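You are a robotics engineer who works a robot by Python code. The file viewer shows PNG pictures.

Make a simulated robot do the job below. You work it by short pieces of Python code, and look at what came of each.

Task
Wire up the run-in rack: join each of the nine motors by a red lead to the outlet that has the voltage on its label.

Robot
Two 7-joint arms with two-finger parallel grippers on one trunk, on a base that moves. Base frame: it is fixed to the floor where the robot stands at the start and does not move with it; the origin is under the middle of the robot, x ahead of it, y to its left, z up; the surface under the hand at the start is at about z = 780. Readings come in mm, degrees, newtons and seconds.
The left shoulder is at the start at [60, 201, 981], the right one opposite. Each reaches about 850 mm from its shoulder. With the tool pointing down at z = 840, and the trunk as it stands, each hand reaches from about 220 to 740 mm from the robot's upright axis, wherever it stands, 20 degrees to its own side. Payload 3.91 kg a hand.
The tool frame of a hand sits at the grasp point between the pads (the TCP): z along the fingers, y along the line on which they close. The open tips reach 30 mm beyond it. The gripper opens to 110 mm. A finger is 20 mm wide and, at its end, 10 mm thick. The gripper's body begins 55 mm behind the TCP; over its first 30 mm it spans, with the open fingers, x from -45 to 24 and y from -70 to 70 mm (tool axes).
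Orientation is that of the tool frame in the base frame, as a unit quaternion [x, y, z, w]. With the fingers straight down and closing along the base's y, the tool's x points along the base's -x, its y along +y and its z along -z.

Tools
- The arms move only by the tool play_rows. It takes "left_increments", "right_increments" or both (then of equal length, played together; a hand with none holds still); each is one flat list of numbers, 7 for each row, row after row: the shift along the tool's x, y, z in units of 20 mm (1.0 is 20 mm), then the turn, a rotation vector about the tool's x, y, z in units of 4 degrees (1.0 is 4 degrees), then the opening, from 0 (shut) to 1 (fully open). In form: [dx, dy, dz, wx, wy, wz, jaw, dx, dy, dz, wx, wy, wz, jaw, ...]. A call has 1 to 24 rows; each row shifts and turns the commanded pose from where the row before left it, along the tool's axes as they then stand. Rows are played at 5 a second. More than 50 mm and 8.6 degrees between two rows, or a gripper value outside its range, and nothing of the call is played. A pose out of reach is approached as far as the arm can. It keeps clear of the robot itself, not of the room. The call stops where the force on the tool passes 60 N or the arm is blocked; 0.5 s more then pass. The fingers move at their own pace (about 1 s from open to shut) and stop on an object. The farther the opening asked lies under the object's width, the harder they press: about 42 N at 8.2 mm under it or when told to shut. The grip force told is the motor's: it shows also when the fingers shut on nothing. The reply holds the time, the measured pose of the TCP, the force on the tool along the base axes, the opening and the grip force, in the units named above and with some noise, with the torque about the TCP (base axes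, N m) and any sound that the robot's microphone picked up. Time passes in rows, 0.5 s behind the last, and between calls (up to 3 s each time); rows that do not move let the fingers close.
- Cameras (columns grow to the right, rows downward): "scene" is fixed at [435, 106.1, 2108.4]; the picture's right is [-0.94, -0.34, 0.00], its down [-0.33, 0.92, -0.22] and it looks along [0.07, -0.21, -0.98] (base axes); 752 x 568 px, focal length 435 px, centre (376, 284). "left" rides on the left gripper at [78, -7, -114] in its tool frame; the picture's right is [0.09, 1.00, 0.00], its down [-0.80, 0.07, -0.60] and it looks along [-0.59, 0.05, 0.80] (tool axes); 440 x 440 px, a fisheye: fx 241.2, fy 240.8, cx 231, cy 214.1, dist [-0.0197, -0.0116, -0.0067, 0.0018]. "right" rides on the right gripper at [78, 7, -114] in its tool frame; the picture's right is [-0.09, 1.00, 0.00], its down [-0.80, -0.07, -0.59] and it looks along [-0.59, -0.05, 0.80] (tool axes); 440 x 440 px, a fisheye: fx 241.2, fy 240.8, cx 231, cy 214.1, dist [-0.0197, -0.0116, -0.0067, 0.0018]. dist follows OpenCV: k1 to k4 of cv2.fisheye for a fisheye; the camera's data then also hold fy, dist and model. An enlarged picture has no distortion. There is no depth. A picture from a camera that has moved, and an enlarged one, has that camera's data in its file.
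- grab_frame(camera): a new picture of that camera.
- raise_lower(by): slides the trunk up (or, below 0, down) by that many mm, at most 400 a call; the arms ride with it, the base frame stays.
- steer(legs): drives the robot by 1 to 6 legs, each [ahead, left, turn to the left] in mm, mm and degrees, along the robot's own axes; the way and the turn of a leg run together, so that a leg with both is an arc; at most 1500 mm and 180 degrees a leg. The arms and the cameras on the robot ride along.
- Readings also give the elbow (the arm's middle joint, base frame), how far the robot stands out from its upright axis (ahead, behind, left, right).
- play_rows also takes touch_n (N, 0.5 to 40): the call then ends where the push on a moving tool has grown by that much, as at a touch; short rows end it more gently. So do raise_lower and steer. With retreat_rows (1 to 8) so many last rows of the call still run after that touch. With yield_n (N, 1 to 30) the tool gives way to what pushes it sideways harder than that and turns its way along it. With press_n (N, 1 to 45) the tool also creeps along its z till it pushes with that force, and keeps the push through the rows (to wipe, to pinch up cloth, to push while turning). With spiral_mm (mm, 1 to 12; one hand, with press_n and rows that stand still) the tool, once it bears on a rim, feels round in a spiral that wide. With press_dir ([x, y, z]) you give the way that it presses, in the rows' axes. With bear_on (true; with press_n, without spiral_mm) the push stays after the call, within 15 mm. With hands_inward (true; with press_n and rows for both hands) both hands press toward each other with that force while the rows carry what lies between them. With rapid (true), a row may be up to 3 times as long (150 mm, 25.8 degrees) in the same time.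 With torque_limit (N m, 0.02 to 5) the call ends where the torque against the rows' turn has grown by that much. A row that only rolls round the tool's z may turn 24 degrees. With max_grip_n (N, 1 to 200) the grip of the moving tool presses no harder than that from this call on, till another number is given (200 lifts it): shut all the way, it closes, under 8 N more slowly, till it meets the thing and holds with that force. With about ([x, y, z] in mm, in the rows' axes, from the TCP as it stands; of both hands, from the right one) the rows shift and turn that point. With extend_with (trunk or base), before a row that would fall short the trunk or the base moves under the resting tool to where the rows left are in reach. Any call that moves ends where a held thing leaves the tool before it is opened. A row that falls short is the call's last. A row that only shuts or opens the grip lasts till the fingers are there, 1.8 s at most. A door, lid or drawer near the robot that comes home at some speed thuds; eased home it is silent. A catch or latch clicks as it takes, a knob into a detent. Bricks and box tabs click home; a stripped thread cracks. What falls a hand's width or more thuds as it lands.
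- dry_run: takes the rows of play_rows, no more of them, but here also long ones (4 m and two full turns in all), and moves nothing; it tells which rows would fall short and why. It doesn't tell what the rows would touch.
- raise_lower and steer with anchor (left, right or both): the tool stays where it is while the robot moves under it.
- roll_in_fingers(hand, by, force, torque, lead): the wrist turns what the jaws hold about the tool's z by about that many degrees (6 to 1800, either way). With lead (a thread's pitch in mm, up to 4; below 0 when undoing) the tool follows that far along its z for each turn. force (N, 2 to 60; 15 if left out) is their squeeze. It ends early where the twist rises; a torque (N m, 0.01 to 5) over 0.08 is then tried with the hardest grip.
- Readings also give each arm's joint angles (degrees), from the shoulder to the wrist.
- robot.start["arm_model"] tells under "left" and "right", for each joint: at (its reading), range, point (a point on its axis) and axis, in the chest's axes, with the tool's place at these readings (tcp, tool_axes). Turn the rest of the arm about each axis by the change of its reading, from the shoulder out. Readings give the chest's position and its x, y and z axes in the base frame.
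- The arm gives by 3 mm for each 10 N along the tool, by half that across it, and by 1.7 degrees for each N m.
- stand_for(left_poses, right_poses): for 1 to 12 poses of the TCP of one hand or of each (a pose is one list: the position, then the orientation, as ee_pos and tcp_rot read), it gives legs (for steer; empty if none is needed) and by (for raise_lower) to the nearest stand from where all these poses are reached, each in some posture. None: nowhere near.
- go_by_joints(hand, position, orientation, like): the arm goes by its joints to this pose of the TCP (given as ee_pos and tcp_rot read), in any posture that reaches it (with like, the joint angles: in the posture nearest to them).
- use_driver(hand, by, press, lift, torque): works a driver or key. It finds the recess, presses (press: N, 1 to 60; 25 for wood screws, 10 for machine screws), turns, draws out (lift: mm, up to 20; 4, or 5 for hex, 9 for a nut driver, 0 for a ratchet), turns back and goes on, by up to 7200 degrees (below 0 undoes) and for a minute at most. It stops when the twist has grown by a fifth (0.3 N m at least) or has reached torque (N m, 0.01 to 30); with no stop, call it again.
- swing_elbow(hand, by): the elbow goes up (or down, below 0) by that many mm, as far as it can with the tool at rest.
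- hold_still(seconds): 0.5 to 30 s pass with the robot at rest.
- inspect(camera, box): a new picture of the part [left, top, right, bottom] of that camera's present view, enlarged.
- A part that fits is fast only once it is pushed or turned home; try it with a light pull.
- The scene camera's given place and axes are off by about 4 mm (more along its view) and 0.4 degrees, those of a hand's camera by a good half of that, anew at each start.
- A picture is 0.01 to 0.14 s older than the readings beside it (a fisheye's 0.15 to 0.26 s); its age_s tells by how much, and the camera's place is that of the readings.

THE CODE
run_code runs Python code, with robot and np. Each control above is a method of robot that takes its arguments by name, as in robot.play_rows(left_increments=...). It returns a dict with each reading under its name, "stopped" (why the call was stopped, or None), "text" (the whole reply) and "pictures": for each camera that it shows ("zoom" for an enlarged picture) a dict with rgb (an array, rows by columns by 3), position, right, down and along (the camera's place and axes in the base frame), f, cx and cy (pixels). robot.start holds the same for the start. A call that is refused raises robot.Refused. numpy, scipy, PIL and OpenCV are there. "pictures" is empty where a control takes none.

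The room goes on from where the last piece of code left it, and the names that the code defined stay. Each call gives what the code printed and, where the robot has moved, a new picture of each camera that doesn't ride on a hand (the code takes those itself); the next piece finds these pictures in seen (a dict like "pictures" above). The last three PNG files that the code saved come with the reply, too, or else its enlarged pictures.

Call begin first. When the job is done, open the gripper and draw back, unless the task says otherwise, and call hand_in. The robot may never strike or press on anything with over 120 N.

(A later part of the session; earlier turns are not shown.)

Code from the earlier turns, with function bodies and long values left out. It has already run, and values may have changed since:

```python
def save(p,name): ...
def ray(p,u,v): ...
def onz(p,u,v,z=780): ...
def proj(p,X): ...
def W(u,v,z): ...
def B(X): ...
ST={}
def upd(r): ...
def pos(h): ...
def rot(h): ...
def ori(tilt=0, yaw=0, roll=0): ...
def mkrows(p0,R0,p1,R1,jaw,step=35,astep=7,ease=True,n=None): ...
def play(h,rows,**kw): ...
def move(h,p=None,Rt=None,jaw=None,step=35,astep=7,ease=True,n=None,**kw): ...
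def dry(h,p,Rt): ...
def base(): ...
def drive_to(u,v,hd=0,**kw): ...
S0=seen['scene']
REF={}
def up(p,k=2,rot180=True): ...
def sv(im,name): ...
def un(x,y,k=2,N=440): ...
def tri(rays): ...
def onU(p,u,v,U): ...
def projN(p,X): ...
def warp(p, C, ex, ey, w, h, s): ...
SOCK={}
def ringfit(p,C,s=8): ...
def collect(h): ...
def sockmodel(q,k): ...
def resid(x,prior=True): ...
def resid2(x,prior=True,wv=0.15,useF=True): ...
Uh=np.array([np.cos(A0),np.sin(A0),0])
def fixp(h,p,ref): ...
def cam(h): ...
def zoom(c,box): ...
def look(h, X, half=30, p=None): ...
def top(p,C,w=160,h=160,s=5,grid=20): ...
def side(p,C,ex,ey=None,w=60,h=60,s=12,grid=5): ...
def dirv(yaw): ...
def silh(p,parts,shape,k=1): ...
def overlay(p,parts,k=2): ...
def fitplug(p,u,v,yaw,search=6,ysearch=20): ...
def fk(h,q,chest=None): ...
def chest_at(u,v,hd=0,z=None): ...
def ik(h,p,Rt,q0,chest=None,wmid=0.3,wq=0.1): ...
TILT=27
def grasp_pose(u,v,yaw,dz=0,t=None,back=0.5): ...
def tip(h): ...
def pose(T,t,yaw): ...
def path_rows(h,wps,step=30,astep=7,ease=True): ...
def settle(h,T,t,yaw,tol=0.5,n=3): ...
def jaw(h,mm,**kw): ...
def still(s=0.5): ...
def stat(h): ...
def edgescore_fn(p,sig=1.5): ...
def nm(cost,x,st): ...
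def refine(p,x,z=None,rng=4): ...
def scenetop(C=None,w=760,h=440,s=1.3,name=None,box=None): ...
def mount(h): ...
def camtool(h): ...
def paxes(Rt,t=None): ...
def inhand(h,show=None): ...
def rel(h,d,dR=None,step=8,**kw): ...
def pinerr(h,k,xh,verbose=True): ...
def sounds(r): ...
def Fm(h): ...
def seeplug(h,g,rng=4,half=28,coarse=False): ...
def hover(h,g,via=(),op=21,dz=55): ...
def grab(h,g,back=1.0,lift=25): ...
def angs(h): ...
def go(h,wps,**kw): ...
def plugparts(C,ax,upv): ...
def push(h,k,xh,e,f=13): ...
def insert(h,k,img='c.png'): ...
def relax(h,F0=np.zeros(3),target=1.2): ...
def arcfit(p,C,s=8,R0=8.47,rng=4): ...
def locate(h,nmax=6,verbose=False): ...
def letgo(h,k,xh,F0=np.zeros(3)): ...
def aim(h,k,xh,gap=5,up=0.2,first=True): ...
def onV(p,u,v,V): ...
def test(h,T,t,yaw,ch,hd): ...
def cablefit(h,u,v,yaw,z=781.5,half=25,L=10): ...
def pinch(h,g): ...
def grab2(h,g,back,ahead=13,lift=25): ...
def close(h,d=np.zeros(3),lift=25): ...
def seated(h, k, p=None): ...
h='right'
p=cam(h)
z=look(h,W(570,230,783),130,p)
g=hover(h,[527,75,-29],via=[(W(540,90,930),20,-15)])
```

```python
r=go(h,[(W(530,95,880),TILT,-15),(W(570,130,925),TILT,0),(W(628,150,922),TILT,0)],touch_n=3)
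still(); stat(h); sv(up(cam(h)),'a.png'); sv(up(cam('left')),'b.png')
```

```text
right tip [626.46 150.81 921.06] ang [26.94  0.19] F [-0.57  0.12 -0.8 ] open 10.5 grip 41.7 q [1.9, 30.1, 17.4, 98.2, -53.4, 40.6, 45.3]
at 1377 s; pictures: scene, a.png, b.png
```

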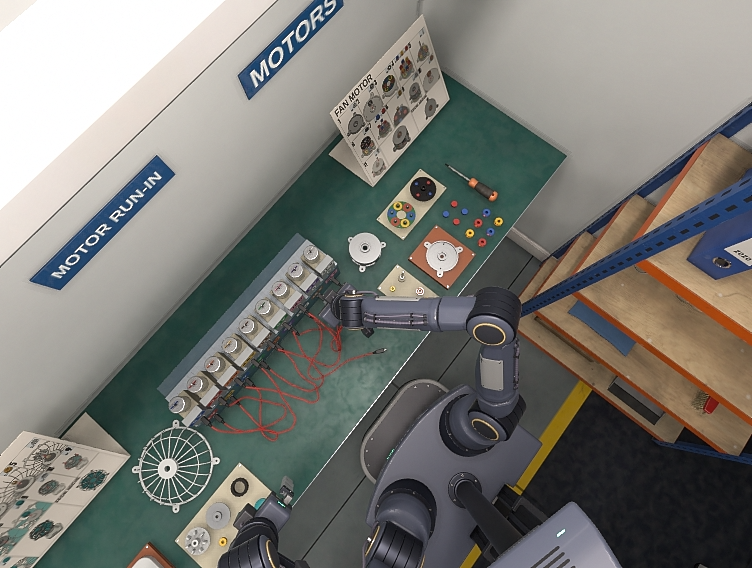

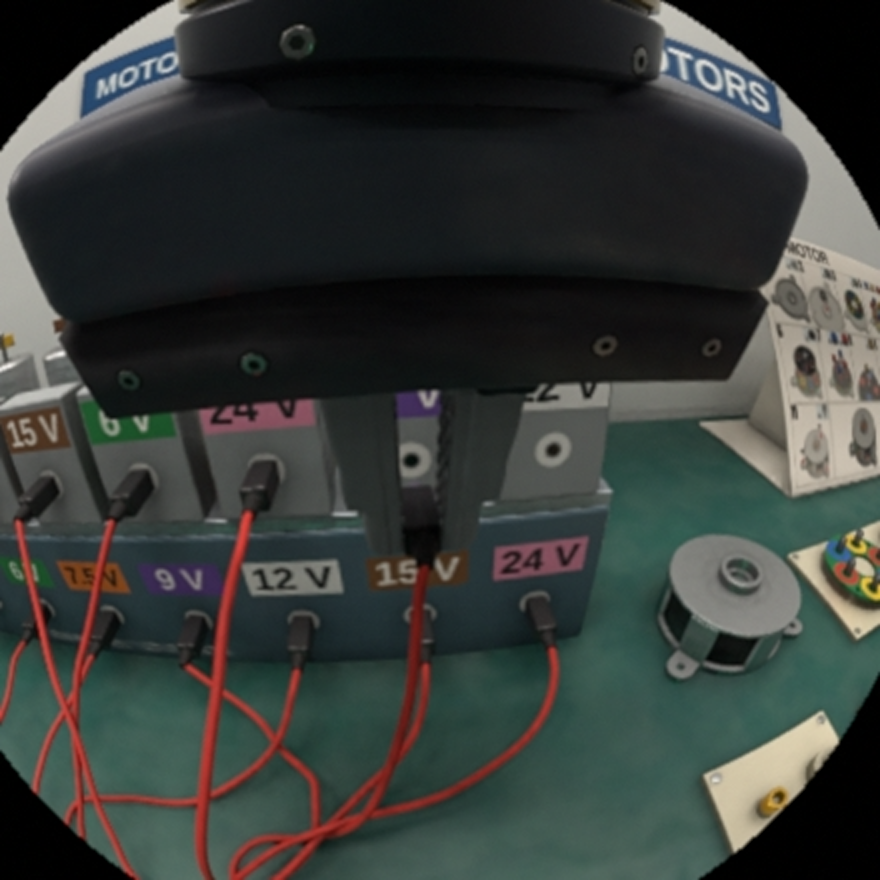

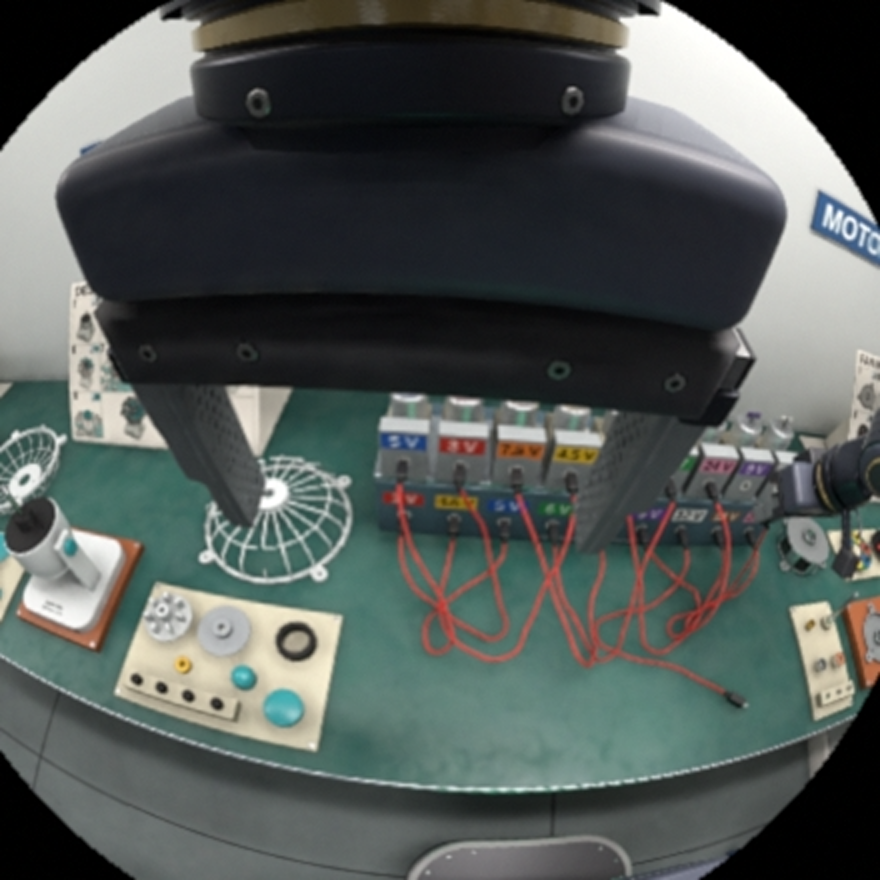

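```python
ok=insert(h,'m7'); print(ok); sv(up(cam(h)),'a.png')
```

```text
in hand [-0.59 -0.31] 0.85
  aim [-2.79  0.1   1.63] 6 0.28
  aim [-4.12 -0.15 -0.21] 6 0.32
right tip [656.57 150.21 912.7 ] ang [27.13  0.2 ] F [0.06 0.44 0.  ] open 10.5 grip 41.8 q [1.7, 34.6, 16.7, 92.3, -53.6, 41.3, 43.3]
STOPPED: stopped in row 20 (right hand): the force on the tool changed by as much as was asked; the commanded pose now lies on the row's line, as far along as the tool got
  push ['heard: snap'] F [-1.79  1.78 -2.5 ] pin [ 9.73 -0.12 -0.17]
  pull [ 2.5   1.78 -1.86] pin [ 9.63 -0.   -0.11]
True
at 1393 s; pictures: scene, c.png, a.png
```

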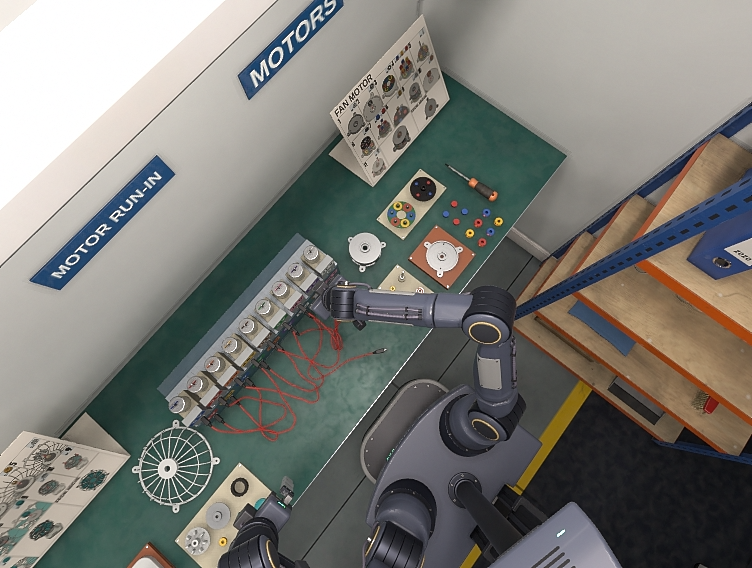

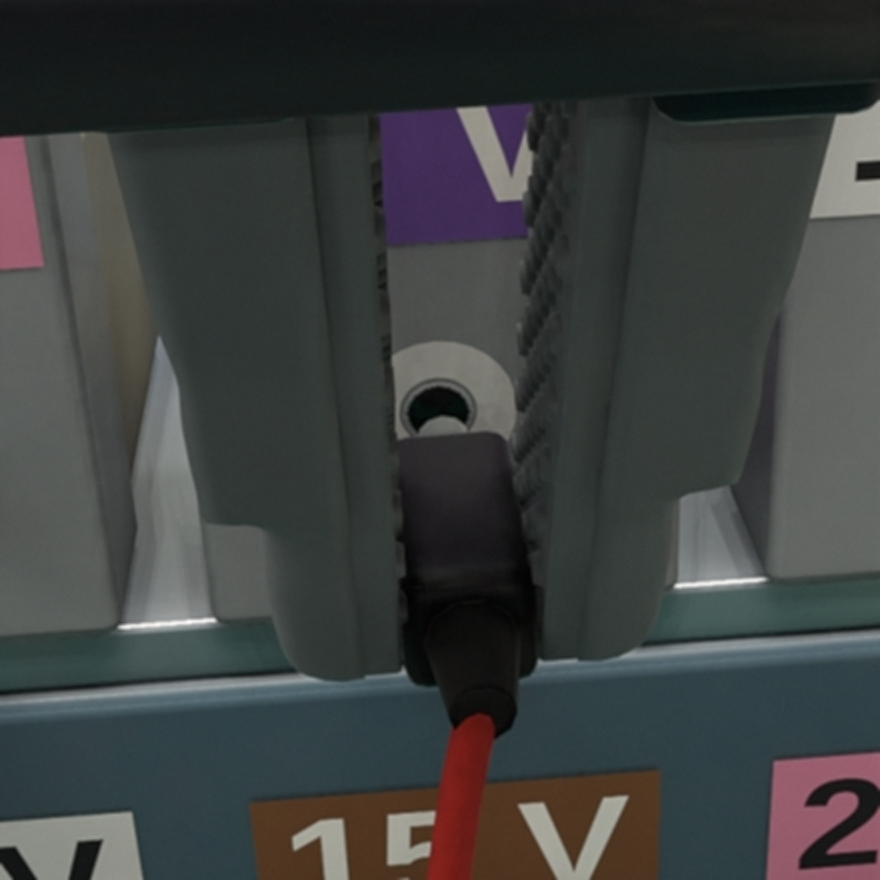

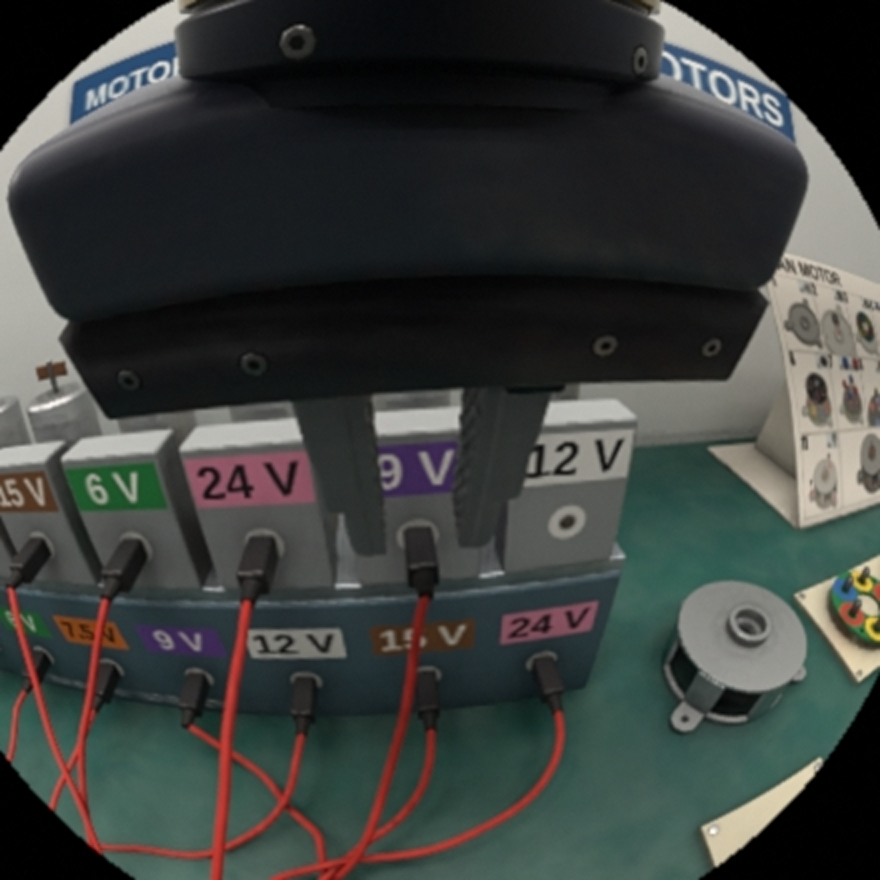

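```python
go(h,[(W(590,150,1000),20,0),(W(560,190,1000),0,0)],jaw=1); still()
p=cam(h); sv(top(p,W(540,210,783),400,320,2.4,20),'a.png'); z=look(h,W(560,270,783),110,p); sv(up(z),'b.png')
for hh in ['left','right']:
    q=np.array(ST[hh+'_joint angles'])
    for (u,v,z,t,y) in [(450,250,1000,15,-60),(434,160,840,27,-125),(434,160,785,27,-125),(480,140,900,27,-70),(560,100,930,27,-15),(628,85,922,27,0),(672,85,914,27,0)]:
        q,e=ik(hh,*pose(W(u,v,z),t,y),q); p_,Rt,pts=fk(hh,q)
        print(hh,(u,v,z,t,y),q.round(),round(e,1),'elb',B(pts[3]).round(),'wr',B(pts[5]).round())
```

```text
left (450, 250, 1000, 15, -60) [-62.  28. -28.  96.   3.  57. -26.] 0.0 elb [ 186.  480. 1333.] wr [ 420.  303. 1227.]
left (434, 160, 840, 27, -125) [-23.  56.  18.  88.  -6.  49. -84.] 0.0 elb [ 369.  476. 1220.] wr [ 495.  247. 1049.]
left (434, 160, 785, 27, -125) [-17.  64.  24.  88. -16.  44. -79.] 0.0 elb [ 401.  483. 1176.] wr [495. 247. 994.]
left (480, 140, 900, 27, -70) [-36.  45.   8.  94. -14.  31. -19.] 0.0 elb [ 305.  464. 1277.] wr [ 444.  240. 1109.]
left (560, 100, 930, 27, -15) [-57.  58. -13.  69. -22.  47.  45.] 0.0 elb [ 267.  347. 1255.] wr [ 457.  128. 1139.]
left (628, 85, 922, 27, 0) [-52.  73. -14.  43. -22.  62.  54.] 0.0 elb [ 309.  307. 1186.] wr [ 521.   85. 1131.]
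left (672, 85, 914, 27, 0) [-47.  82. -13.  25. -22.  69.  48.] 0.0 elb [ 340.  300. 1135.] wr [ 565.   85. 1123.]
right (450, 250, 1000, 15, -60) [-60.  26. -26.  99. -21.  73. 103.] 0.0 elb [ 188.  124. 1334.] wr [ 420.  303. 1227.]
right (434, 160, 840, 27, -125) [-62.  64. -63. 102.  17.  66. 125.] 0.0 elb [ 254.  311. 1237.] wr [ 495.  247. 1049.]
right (434, 160, 785, 27, -125) [-60.  73. -63. 103.  26.  61. 120.] 0.0 elb [ 273.  342. 1192.] wr [495. 247. 994.]
right (480, 140, 900, 27, -70) [-71.  49. -64. 111.  -5.  47.  88.] 0.0 elb [ 194.  260. 1296.] wr [ 443.  240. 1109.]
right (560, 100, 930, 27, -15) [-48.  25. -47. 111. -22.  28.  35.] 0.0 elb [ 210.  105. 1329.] wr [ 457.  128. 1139.]
right (628, 85, 922, 27, 0) [-26.  29. -31.  98.  -8.  29.   3.] 0.0 elb [ 263.   76. 1306.] wr [ 521.   85. 1131.]
right (672, 85, 914, 27, 0) [-21.  36. -28.  88.  -6.  32.   1.] 0.0 elb [ 299.   82. 1286.] wr [ 565.   85. 1123.]
at 1395 s; pictures: scene, a.png, b.png
```

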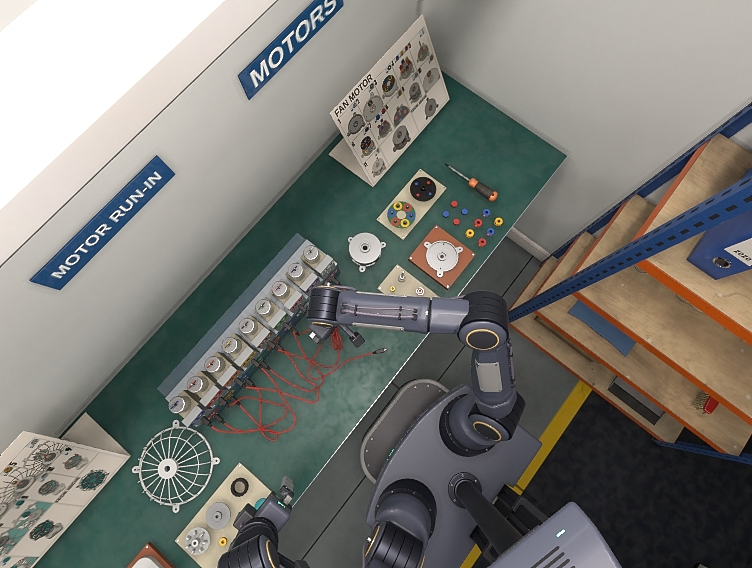

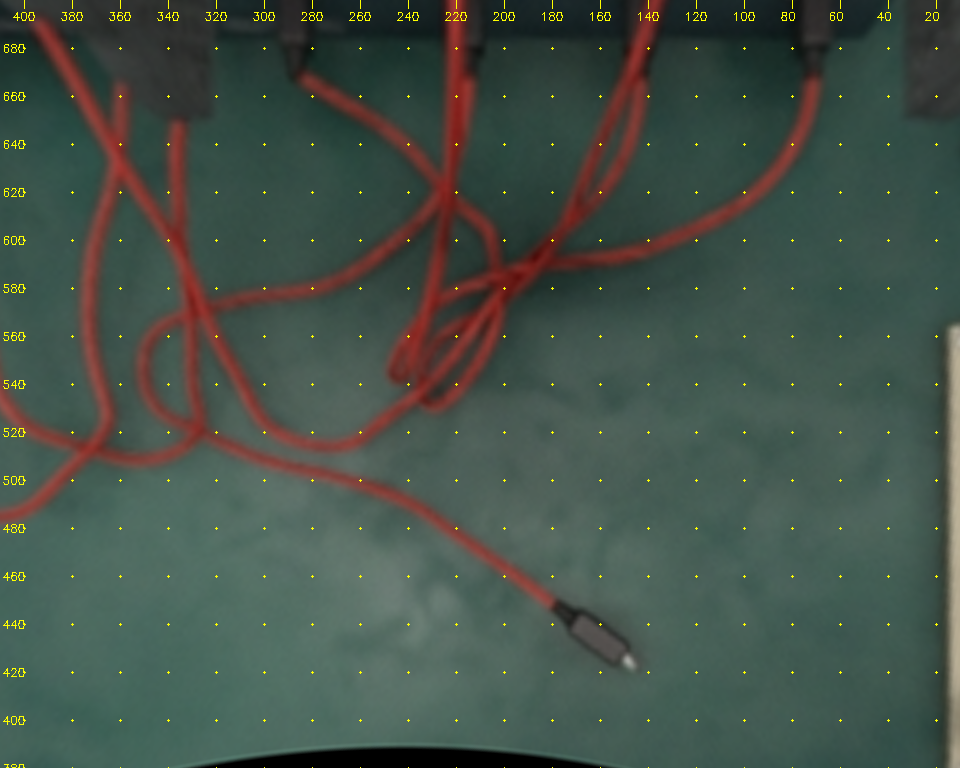

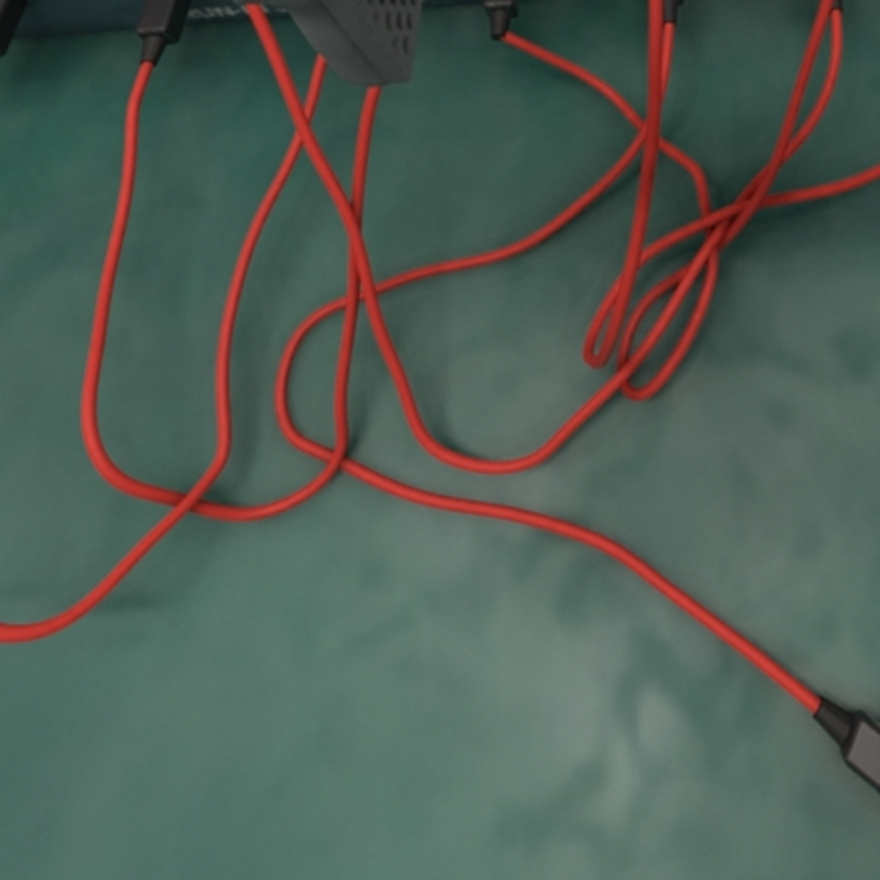

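```python
go('right',[(W(520,60,1080),10,0),(W(500,-40,1100),10,0)],jaw=1)
r=drive_to(52,230,0); print(B(np.array(ST['right_elbow']))); stat('right'); stat('left')
h='left'
g=hover(h,[434,160,-125],via=[(W(420,350,1080),12,-30),(W(440,240,960),20,-85)]); sv(seeplug.im,'b.png'); sv(up(cam(h)),'a.png')
```

```text
base [ 54.35 226.12   0.22] None
[ 148.65  -96.34 1319.2 ]
right tip [ 499.83 -121.92 1102.15] ang [9.98 0.03] F [ 0.   -0.32  0.4 ] open 109.8 grip 0.1 q [18.8, 5.7, 15.5, 79.9, -20.7, 83.2, -4.5]
left tip [ 400.63  480.01 1169.67] ang [10.11  0.38] F [0.47 0.48 0.7 ] open 109.9 grip 0.1 q [-79.6, -12.0, -46.8, 87.3, -31.6, 101.7, 25.3]
hover fit [ 436.73  162.95 -126.78] 0.85
left tip [434.31 159.54 843.01] ang [  27.19 -124.99] F [-0.32  0.31 -1.2 ] open 21.4 grip 0.0 q [-37.7, 47.3, -15.5, 98.3, 26.1, 51.8, -116.2]
at 1405 s; pictures: scene, b.png, a.png
```

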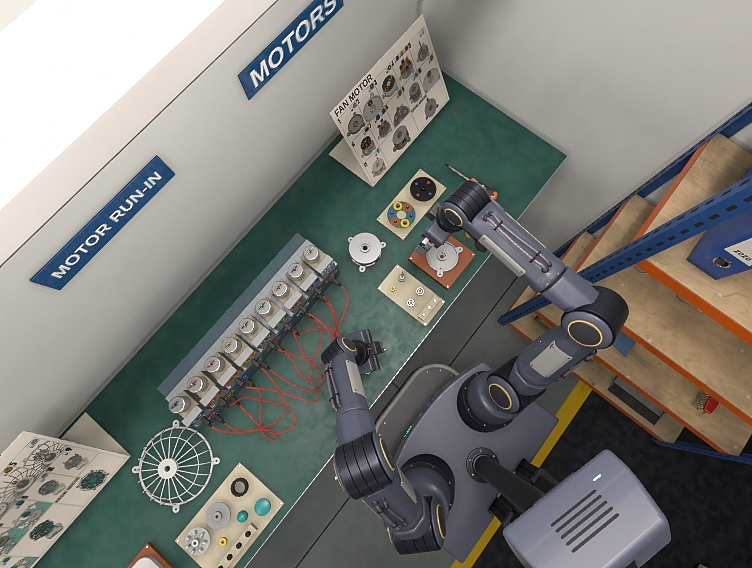

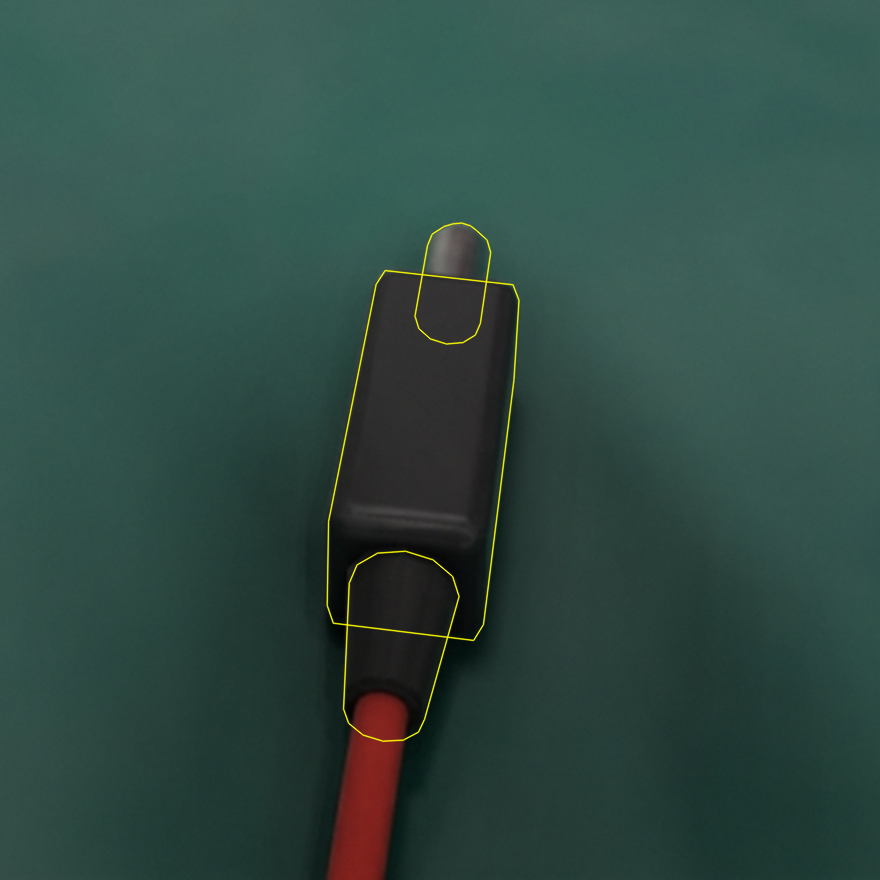

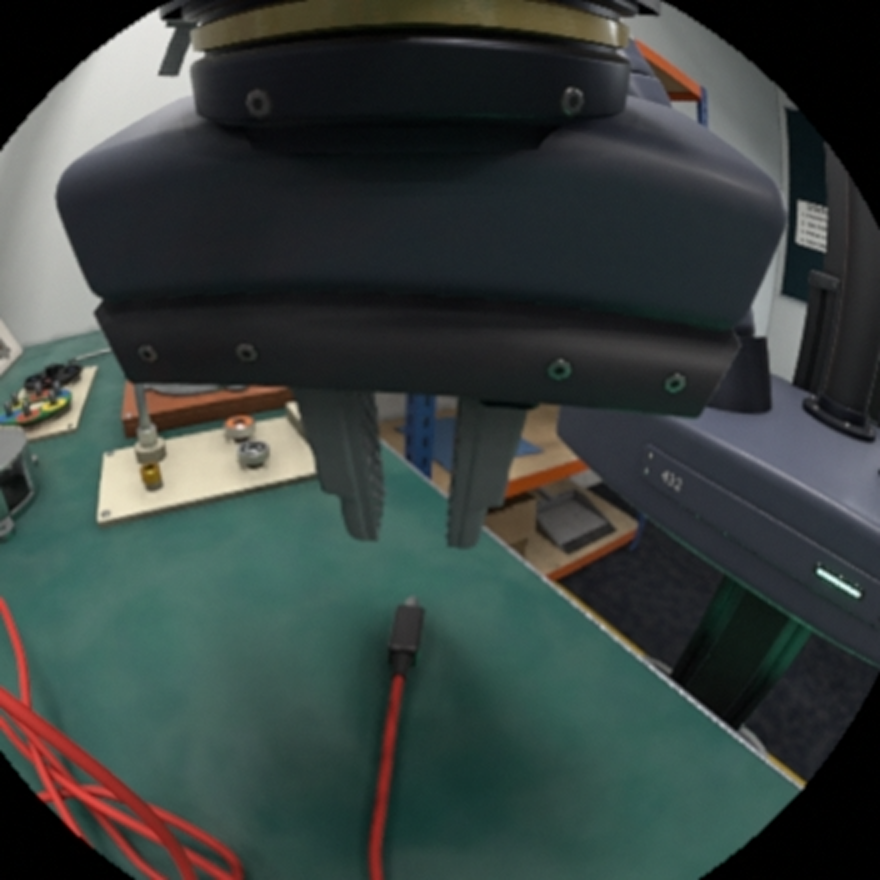

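```python
xh=grab(h,g,back=1.5); stat(h); sv(up(cam(h)),'a.png'); sv(inhand.im,'b.png')
```

```text
low fit [ 436.24  162.43 -126.53] 0.87 [0.63 0.32 0.  ]
STOPPED: stopped in row 7 (left hand): the force on the tool changed by as much as was asked; the commanded pose now lies on the row's line, as far along as the tool got
left tip [437.3  163.87 784.44] ang [  26.88 -126.58] F [-0.23  0.34  1.9 ] open 21.4 grip 0.1 q [-33.9, 54.5, -13.9, 97.6, 27.4, 46.4, -122.2]
 down fit [ 437.37  164.33 -126.79] 0.86 [0.86 1.58 0.  ] 783.3359161190771
left tip [438.69 164.91 784.83] ang [  26.83 -126.74] F [-0.66 -0.55  0.5 ] open 10.5 grip 41.9 q [-33.7, 54.3, -14.0, 97.5, 27.2, 46.7, -122.2]
 in hand [2.36 0.33] 0.88
left tip [438.83 166.02 810.33] ang [  26.83 -126.74] F [ 0.57 -0.12 -0.2 ] open 10.5 grip 42.2 q [-35.0, 51.1, -14.5, 97.5, 25.9, 49.6, -119.9]
at 1415 s; pictures: scene, a.png, b.png
```

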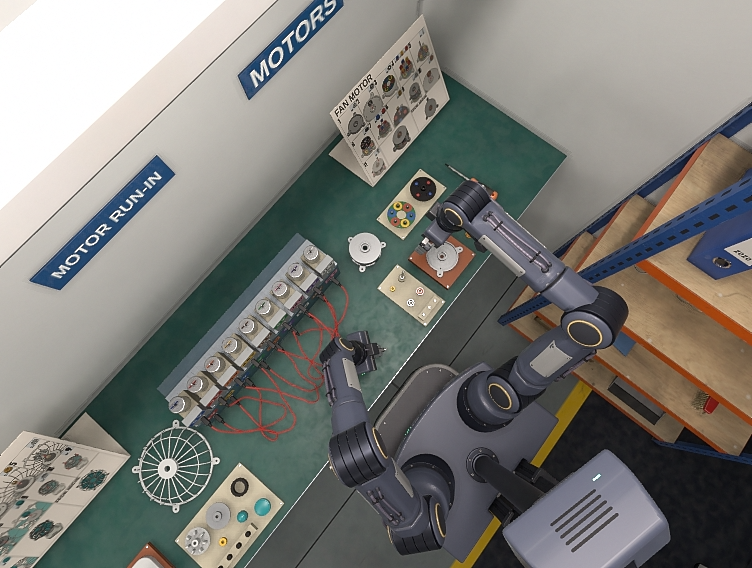

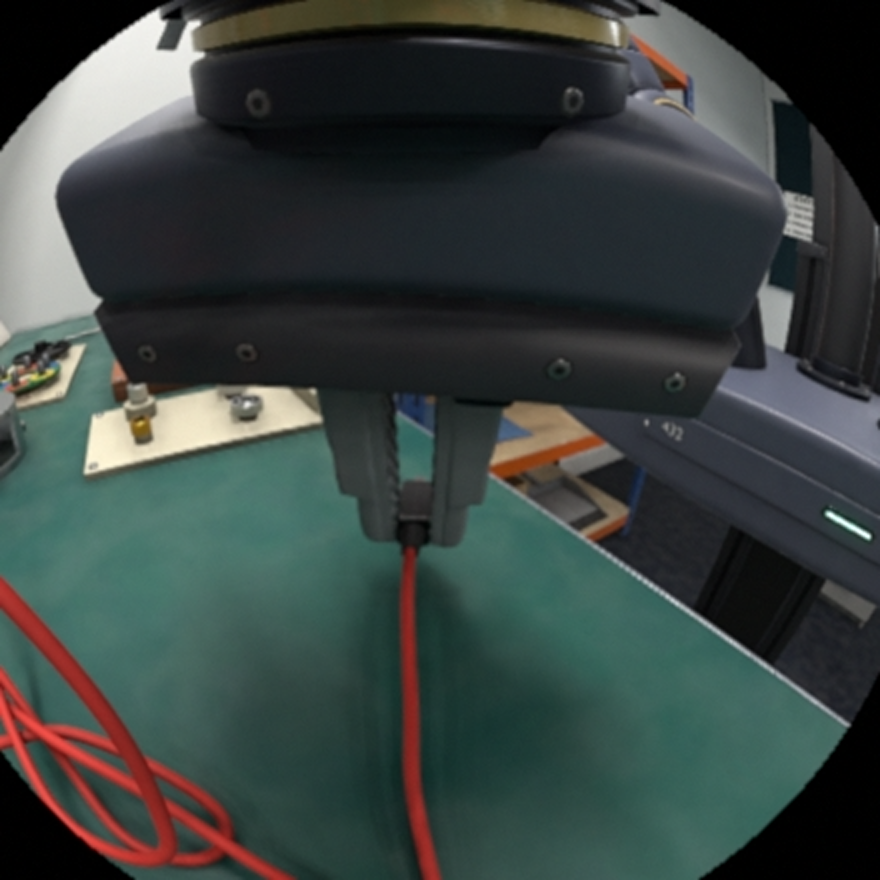

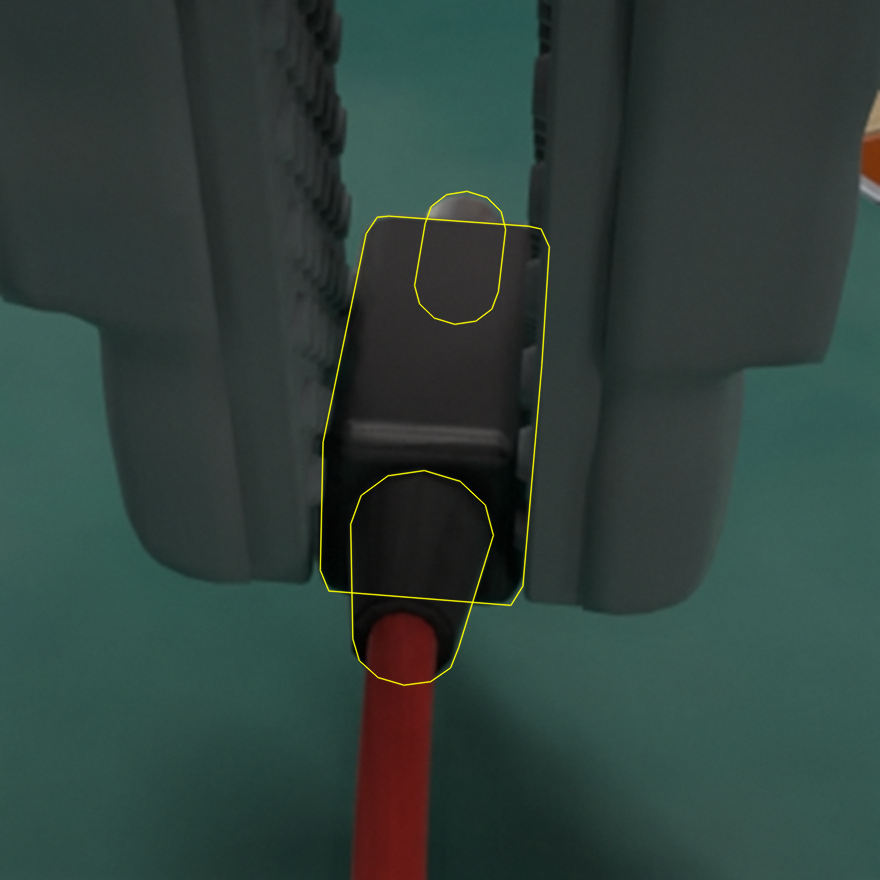

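```python
r=go(h,[(W(445,125,830),TILT,-95),(W(485,100,885),TILT,-45),(W(560,90,925),TILT,-10),(W(628,85,922),TILT,0)],touch_n=3)
still(); stat(h); sv(up(cam(h)),'a.png')
```

```text
left tip [626.67  83.92 923.27] ang [27.02 -0.01] F [0.59 0.74 0.4 ] open 10.5 grip 42.0 q [-71.4, 78.1, -70.0, 64.9, 43.0, 55.7, 16.5]
at 1426 s; pictures: scene, a.png
```

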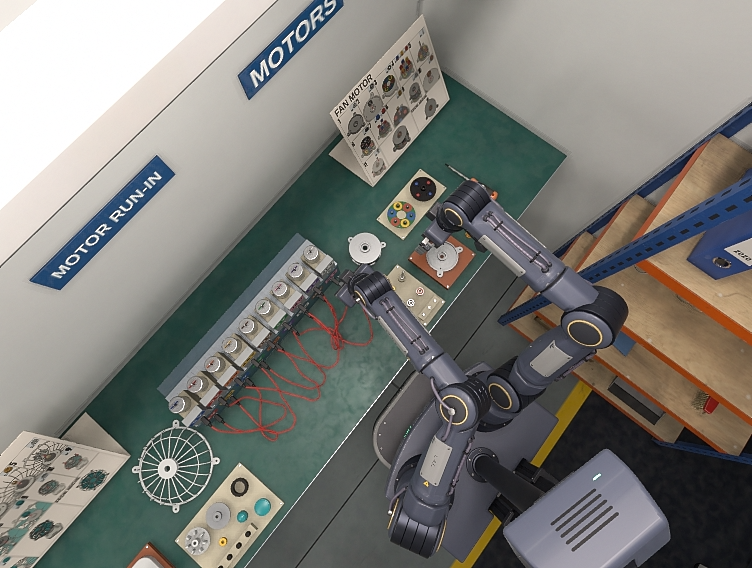

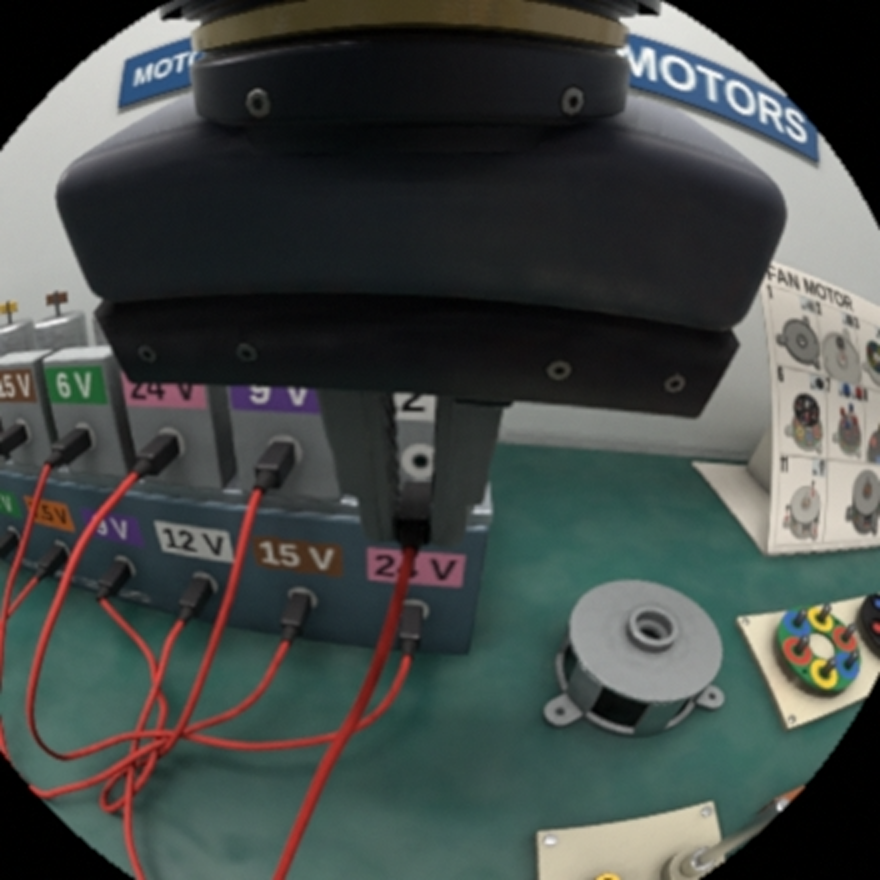

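```python
ok=insert(h,'m8'); print(ok); sv(up(cam(h)),'a.png')
```

```text
in hand [2.2  0.45] 0.79
  aim [-5.68 -0.6  -0.59] 5 0.22
  aim [-5.88 -0.11 -0.55] 5 0.17
left tip [653.32  86.8  913.37] ang [27.02 -0.01] F [0.79 0.17 0.2 ] open 10.5 grip 41.8 q [-66.7, 79.7, -69.2, 59.3, 42.7, 56.3, 17.0]
STOPPED: stopped in row 22 (left hand): the force on the tool changed by as much as was asked; the commanded pose now lies on the row's line, as far along as the tool got
  push ['heard: snap'] F [-2.88  0.36  0.01] pin [ 8.69 -0.11  0.47]
  pull [ 1.66 -2.12 -1.64] pin [ 8.67 -0.06  0.43]
True
at 1442 s; pictures: scene, c.png, a.png
```

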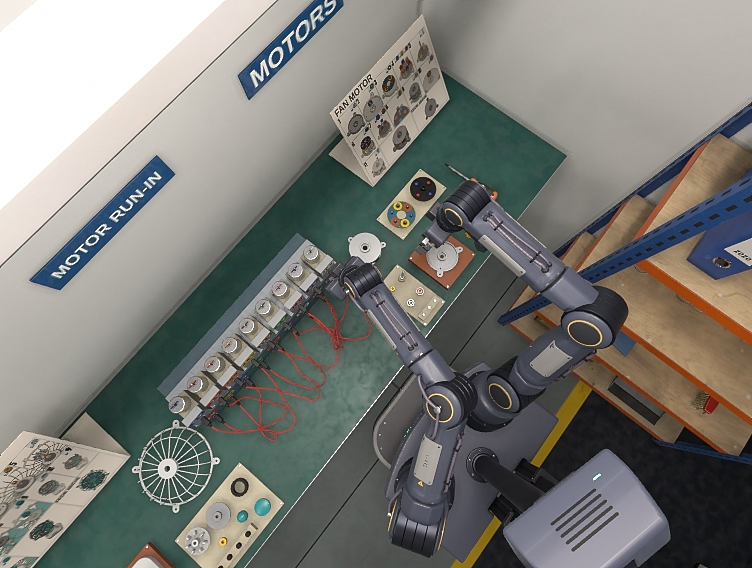

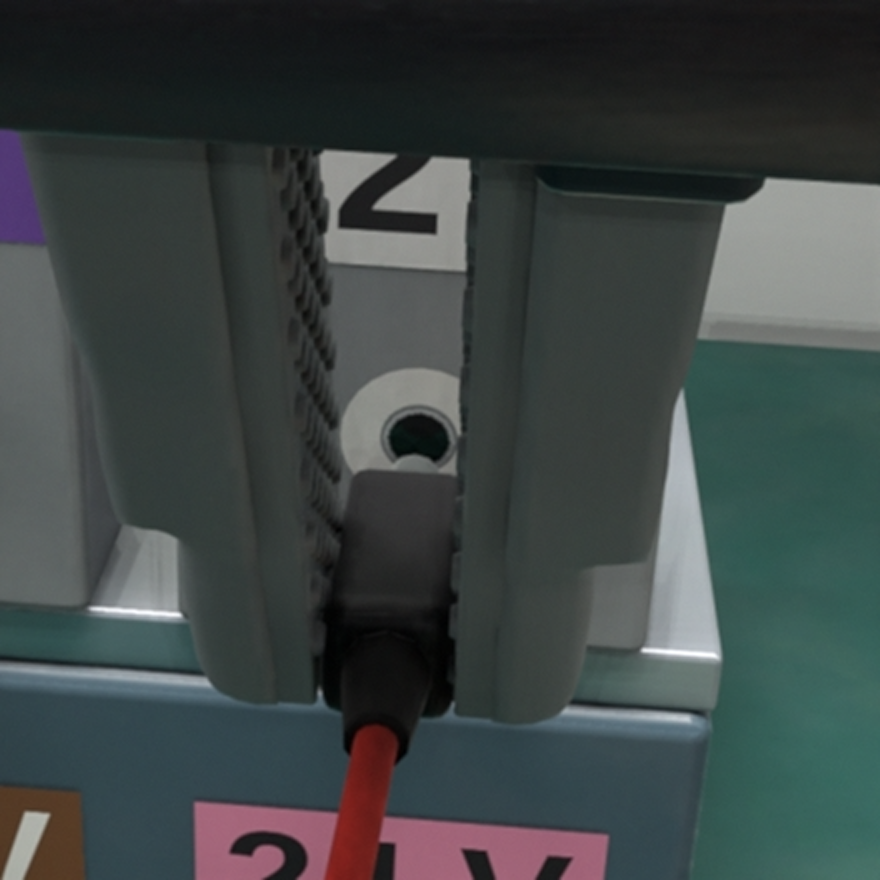

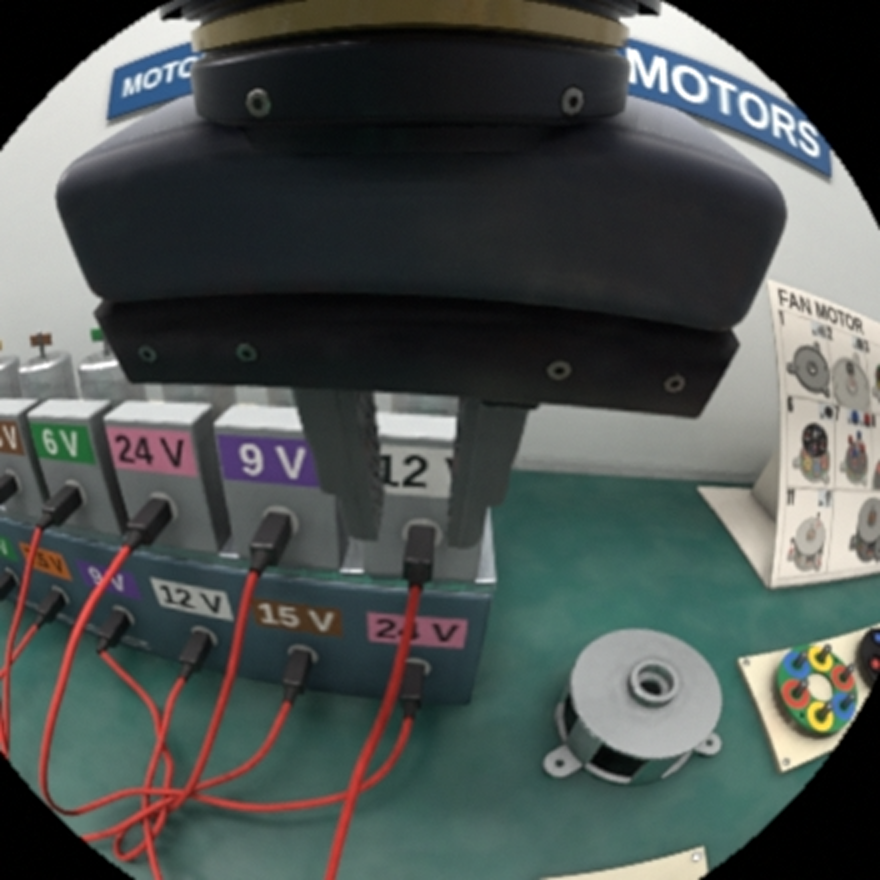

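```python
from PIL import Image, ImageDraw
go(h,[(W(590,110,1020),20,0),(W(620,150,1060),0,0)],jaw=1)
tiles={}
for Vc,idx in [(150,[6,7,8]),(342,[3,4,5]),(535,[0,1,2])]:
    go(h,[(W(650,Vc,1060),0,0)]); still(); p=cam(h)
    for i in idx:
        for k in ('m%d'%i,'o%d'%i):
            z=look(h,SOCK[k]-10*Uh,24,p); tiles[k]=np.array(Image.fromarray(np.ascontiguousarray(z['rgb'][::-1,::-1])).resize((220,220)))
    if Vc==342: sv(up(p),'c.png')
def sheet(keys,n):
    im=Image.new('RGB',(220*n,220*((len(keys)+n-1)//n)))
    for j,k in enumerate(keys):
        t=Image.fromarray((255*(tiles[k]/255.)**0.7).astype(np.uint8)); ImageDraw.Draw(t).text((4,4),k,fill=(255,255,0)); im.paste(t,(220*(j%n),220*(j//n)))
    return np.array(im)
sv(sheet(['m%d'%i for i in range(9)],5),'a.png'); sv(sheet(['o%d'%i for i in range(9)],5),'b.png')
```

```text
miss left 27.5 mm 0.5 deg at [ 622.46  149.58 1059.7 ] (0.2831166461171954, 0.20769866051202057)
at 1453 s; pictures: scene, c.png, a.png, b.png
```

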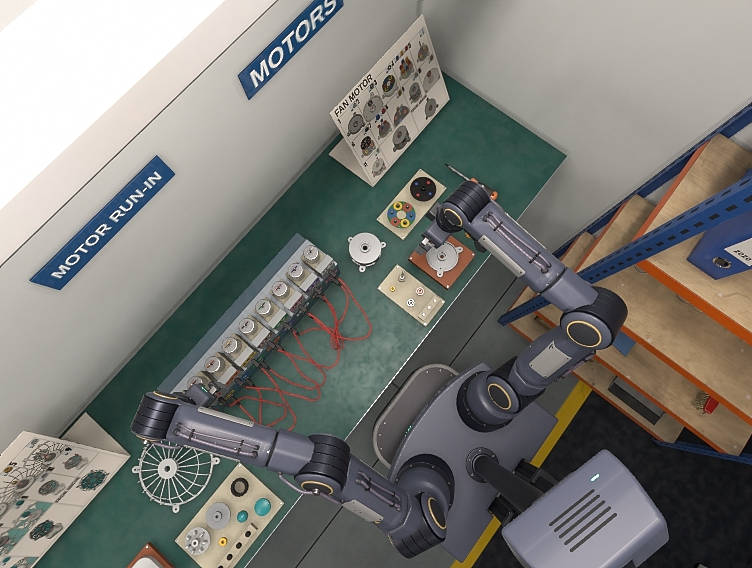

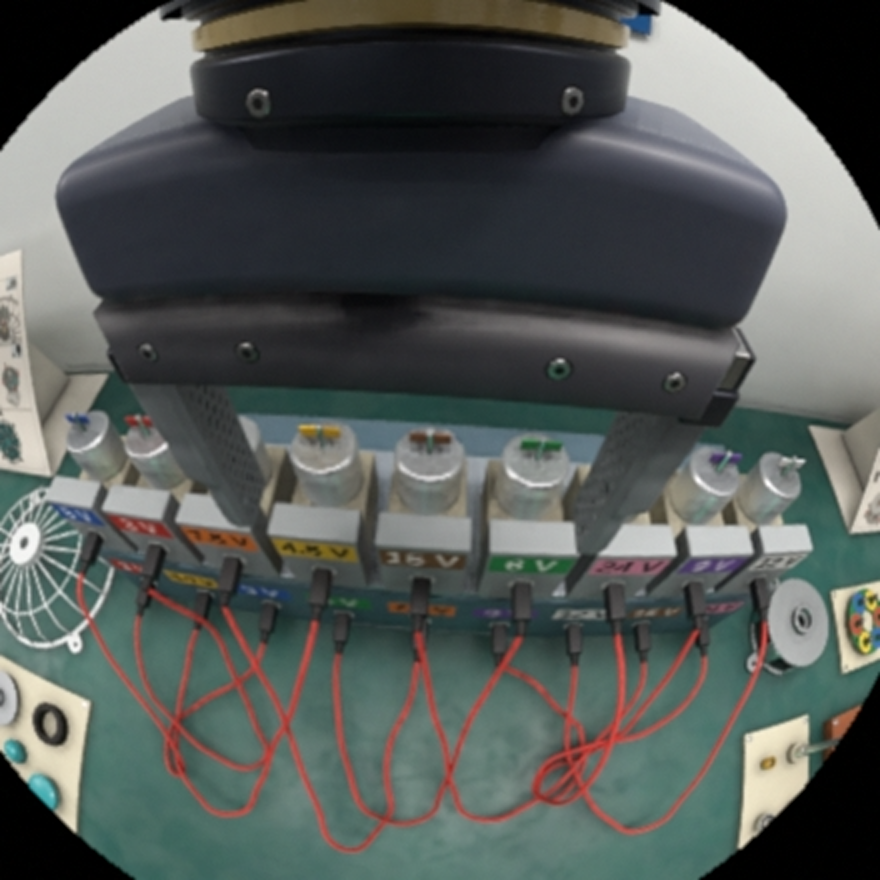

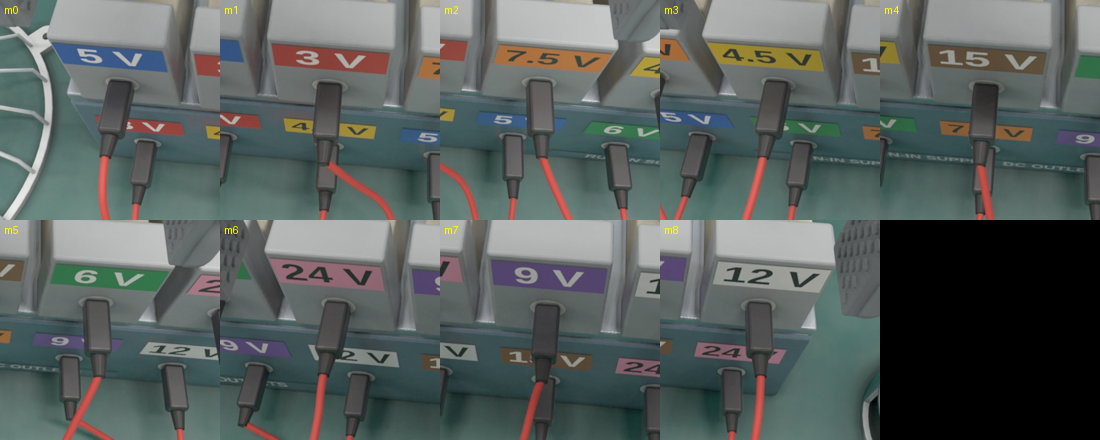

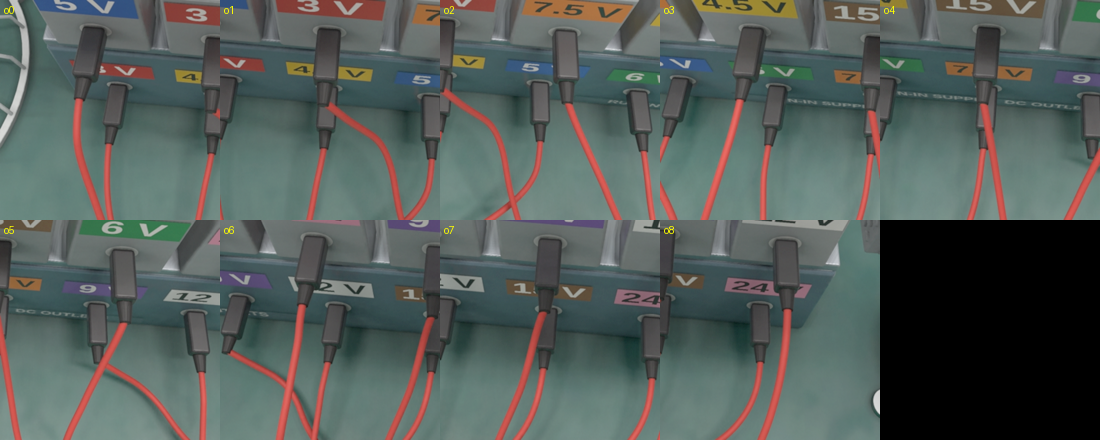

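```python
for Vc,idx in [(460,[1,4]),(240,[7,5])]:
    go(h,[(W(610,Vc,1030),0,0)]); still(); p=cam(h)
    for i in idx:
        k='o%d'%i; z=look(h,SOCK[k]-10*Uh,14,p); tiles[k]=np.array(Image.fromarray(np.ascontiguousarray(z['rgb'][::-1,::-1])).resize((220,220)))
sv(sheet(['o1','o4','o5','o7'],4),'a.png')
go(h,[(W(500,380,1100),10,0),(W(340,480,1150),10,0)],jaw=1)
go('right',[(W(340,0,1150),10,0)],jaw=1)
still(3); stat('left'); stat('right')
scenetop(name='b.png')
print(type(S0),type(REF),[ (type(r_), r_.keys() if hasattr(r_,'keys') else None) for r_ in REF])
```

```text
left tip [ 336.98  480.88 1150.26] ang [10.04  0.12] F [ 0.79 -0.15  0.7 ] open 109.7 grip 0.0 q [-112.7, 39.4, -138.7, 98.8, 12.8, 93.1, -28.1]
right tip [ 338.66   -1.35 1148.55] ang [9.98 0.03] F [-0.06 -0.13 -0.1 ] open 109.8 grip 0.0 q [10.3, -20.2, 25.3, 99.5, -13.2, 93.5, 11.3]
<class 'dict'> <class 'dict'> [(<class 'int'>, None), (<class 'int'>, None), (<class 'int'>, None)]
at 1468 s; pictures: scene, a.png, b.png
```

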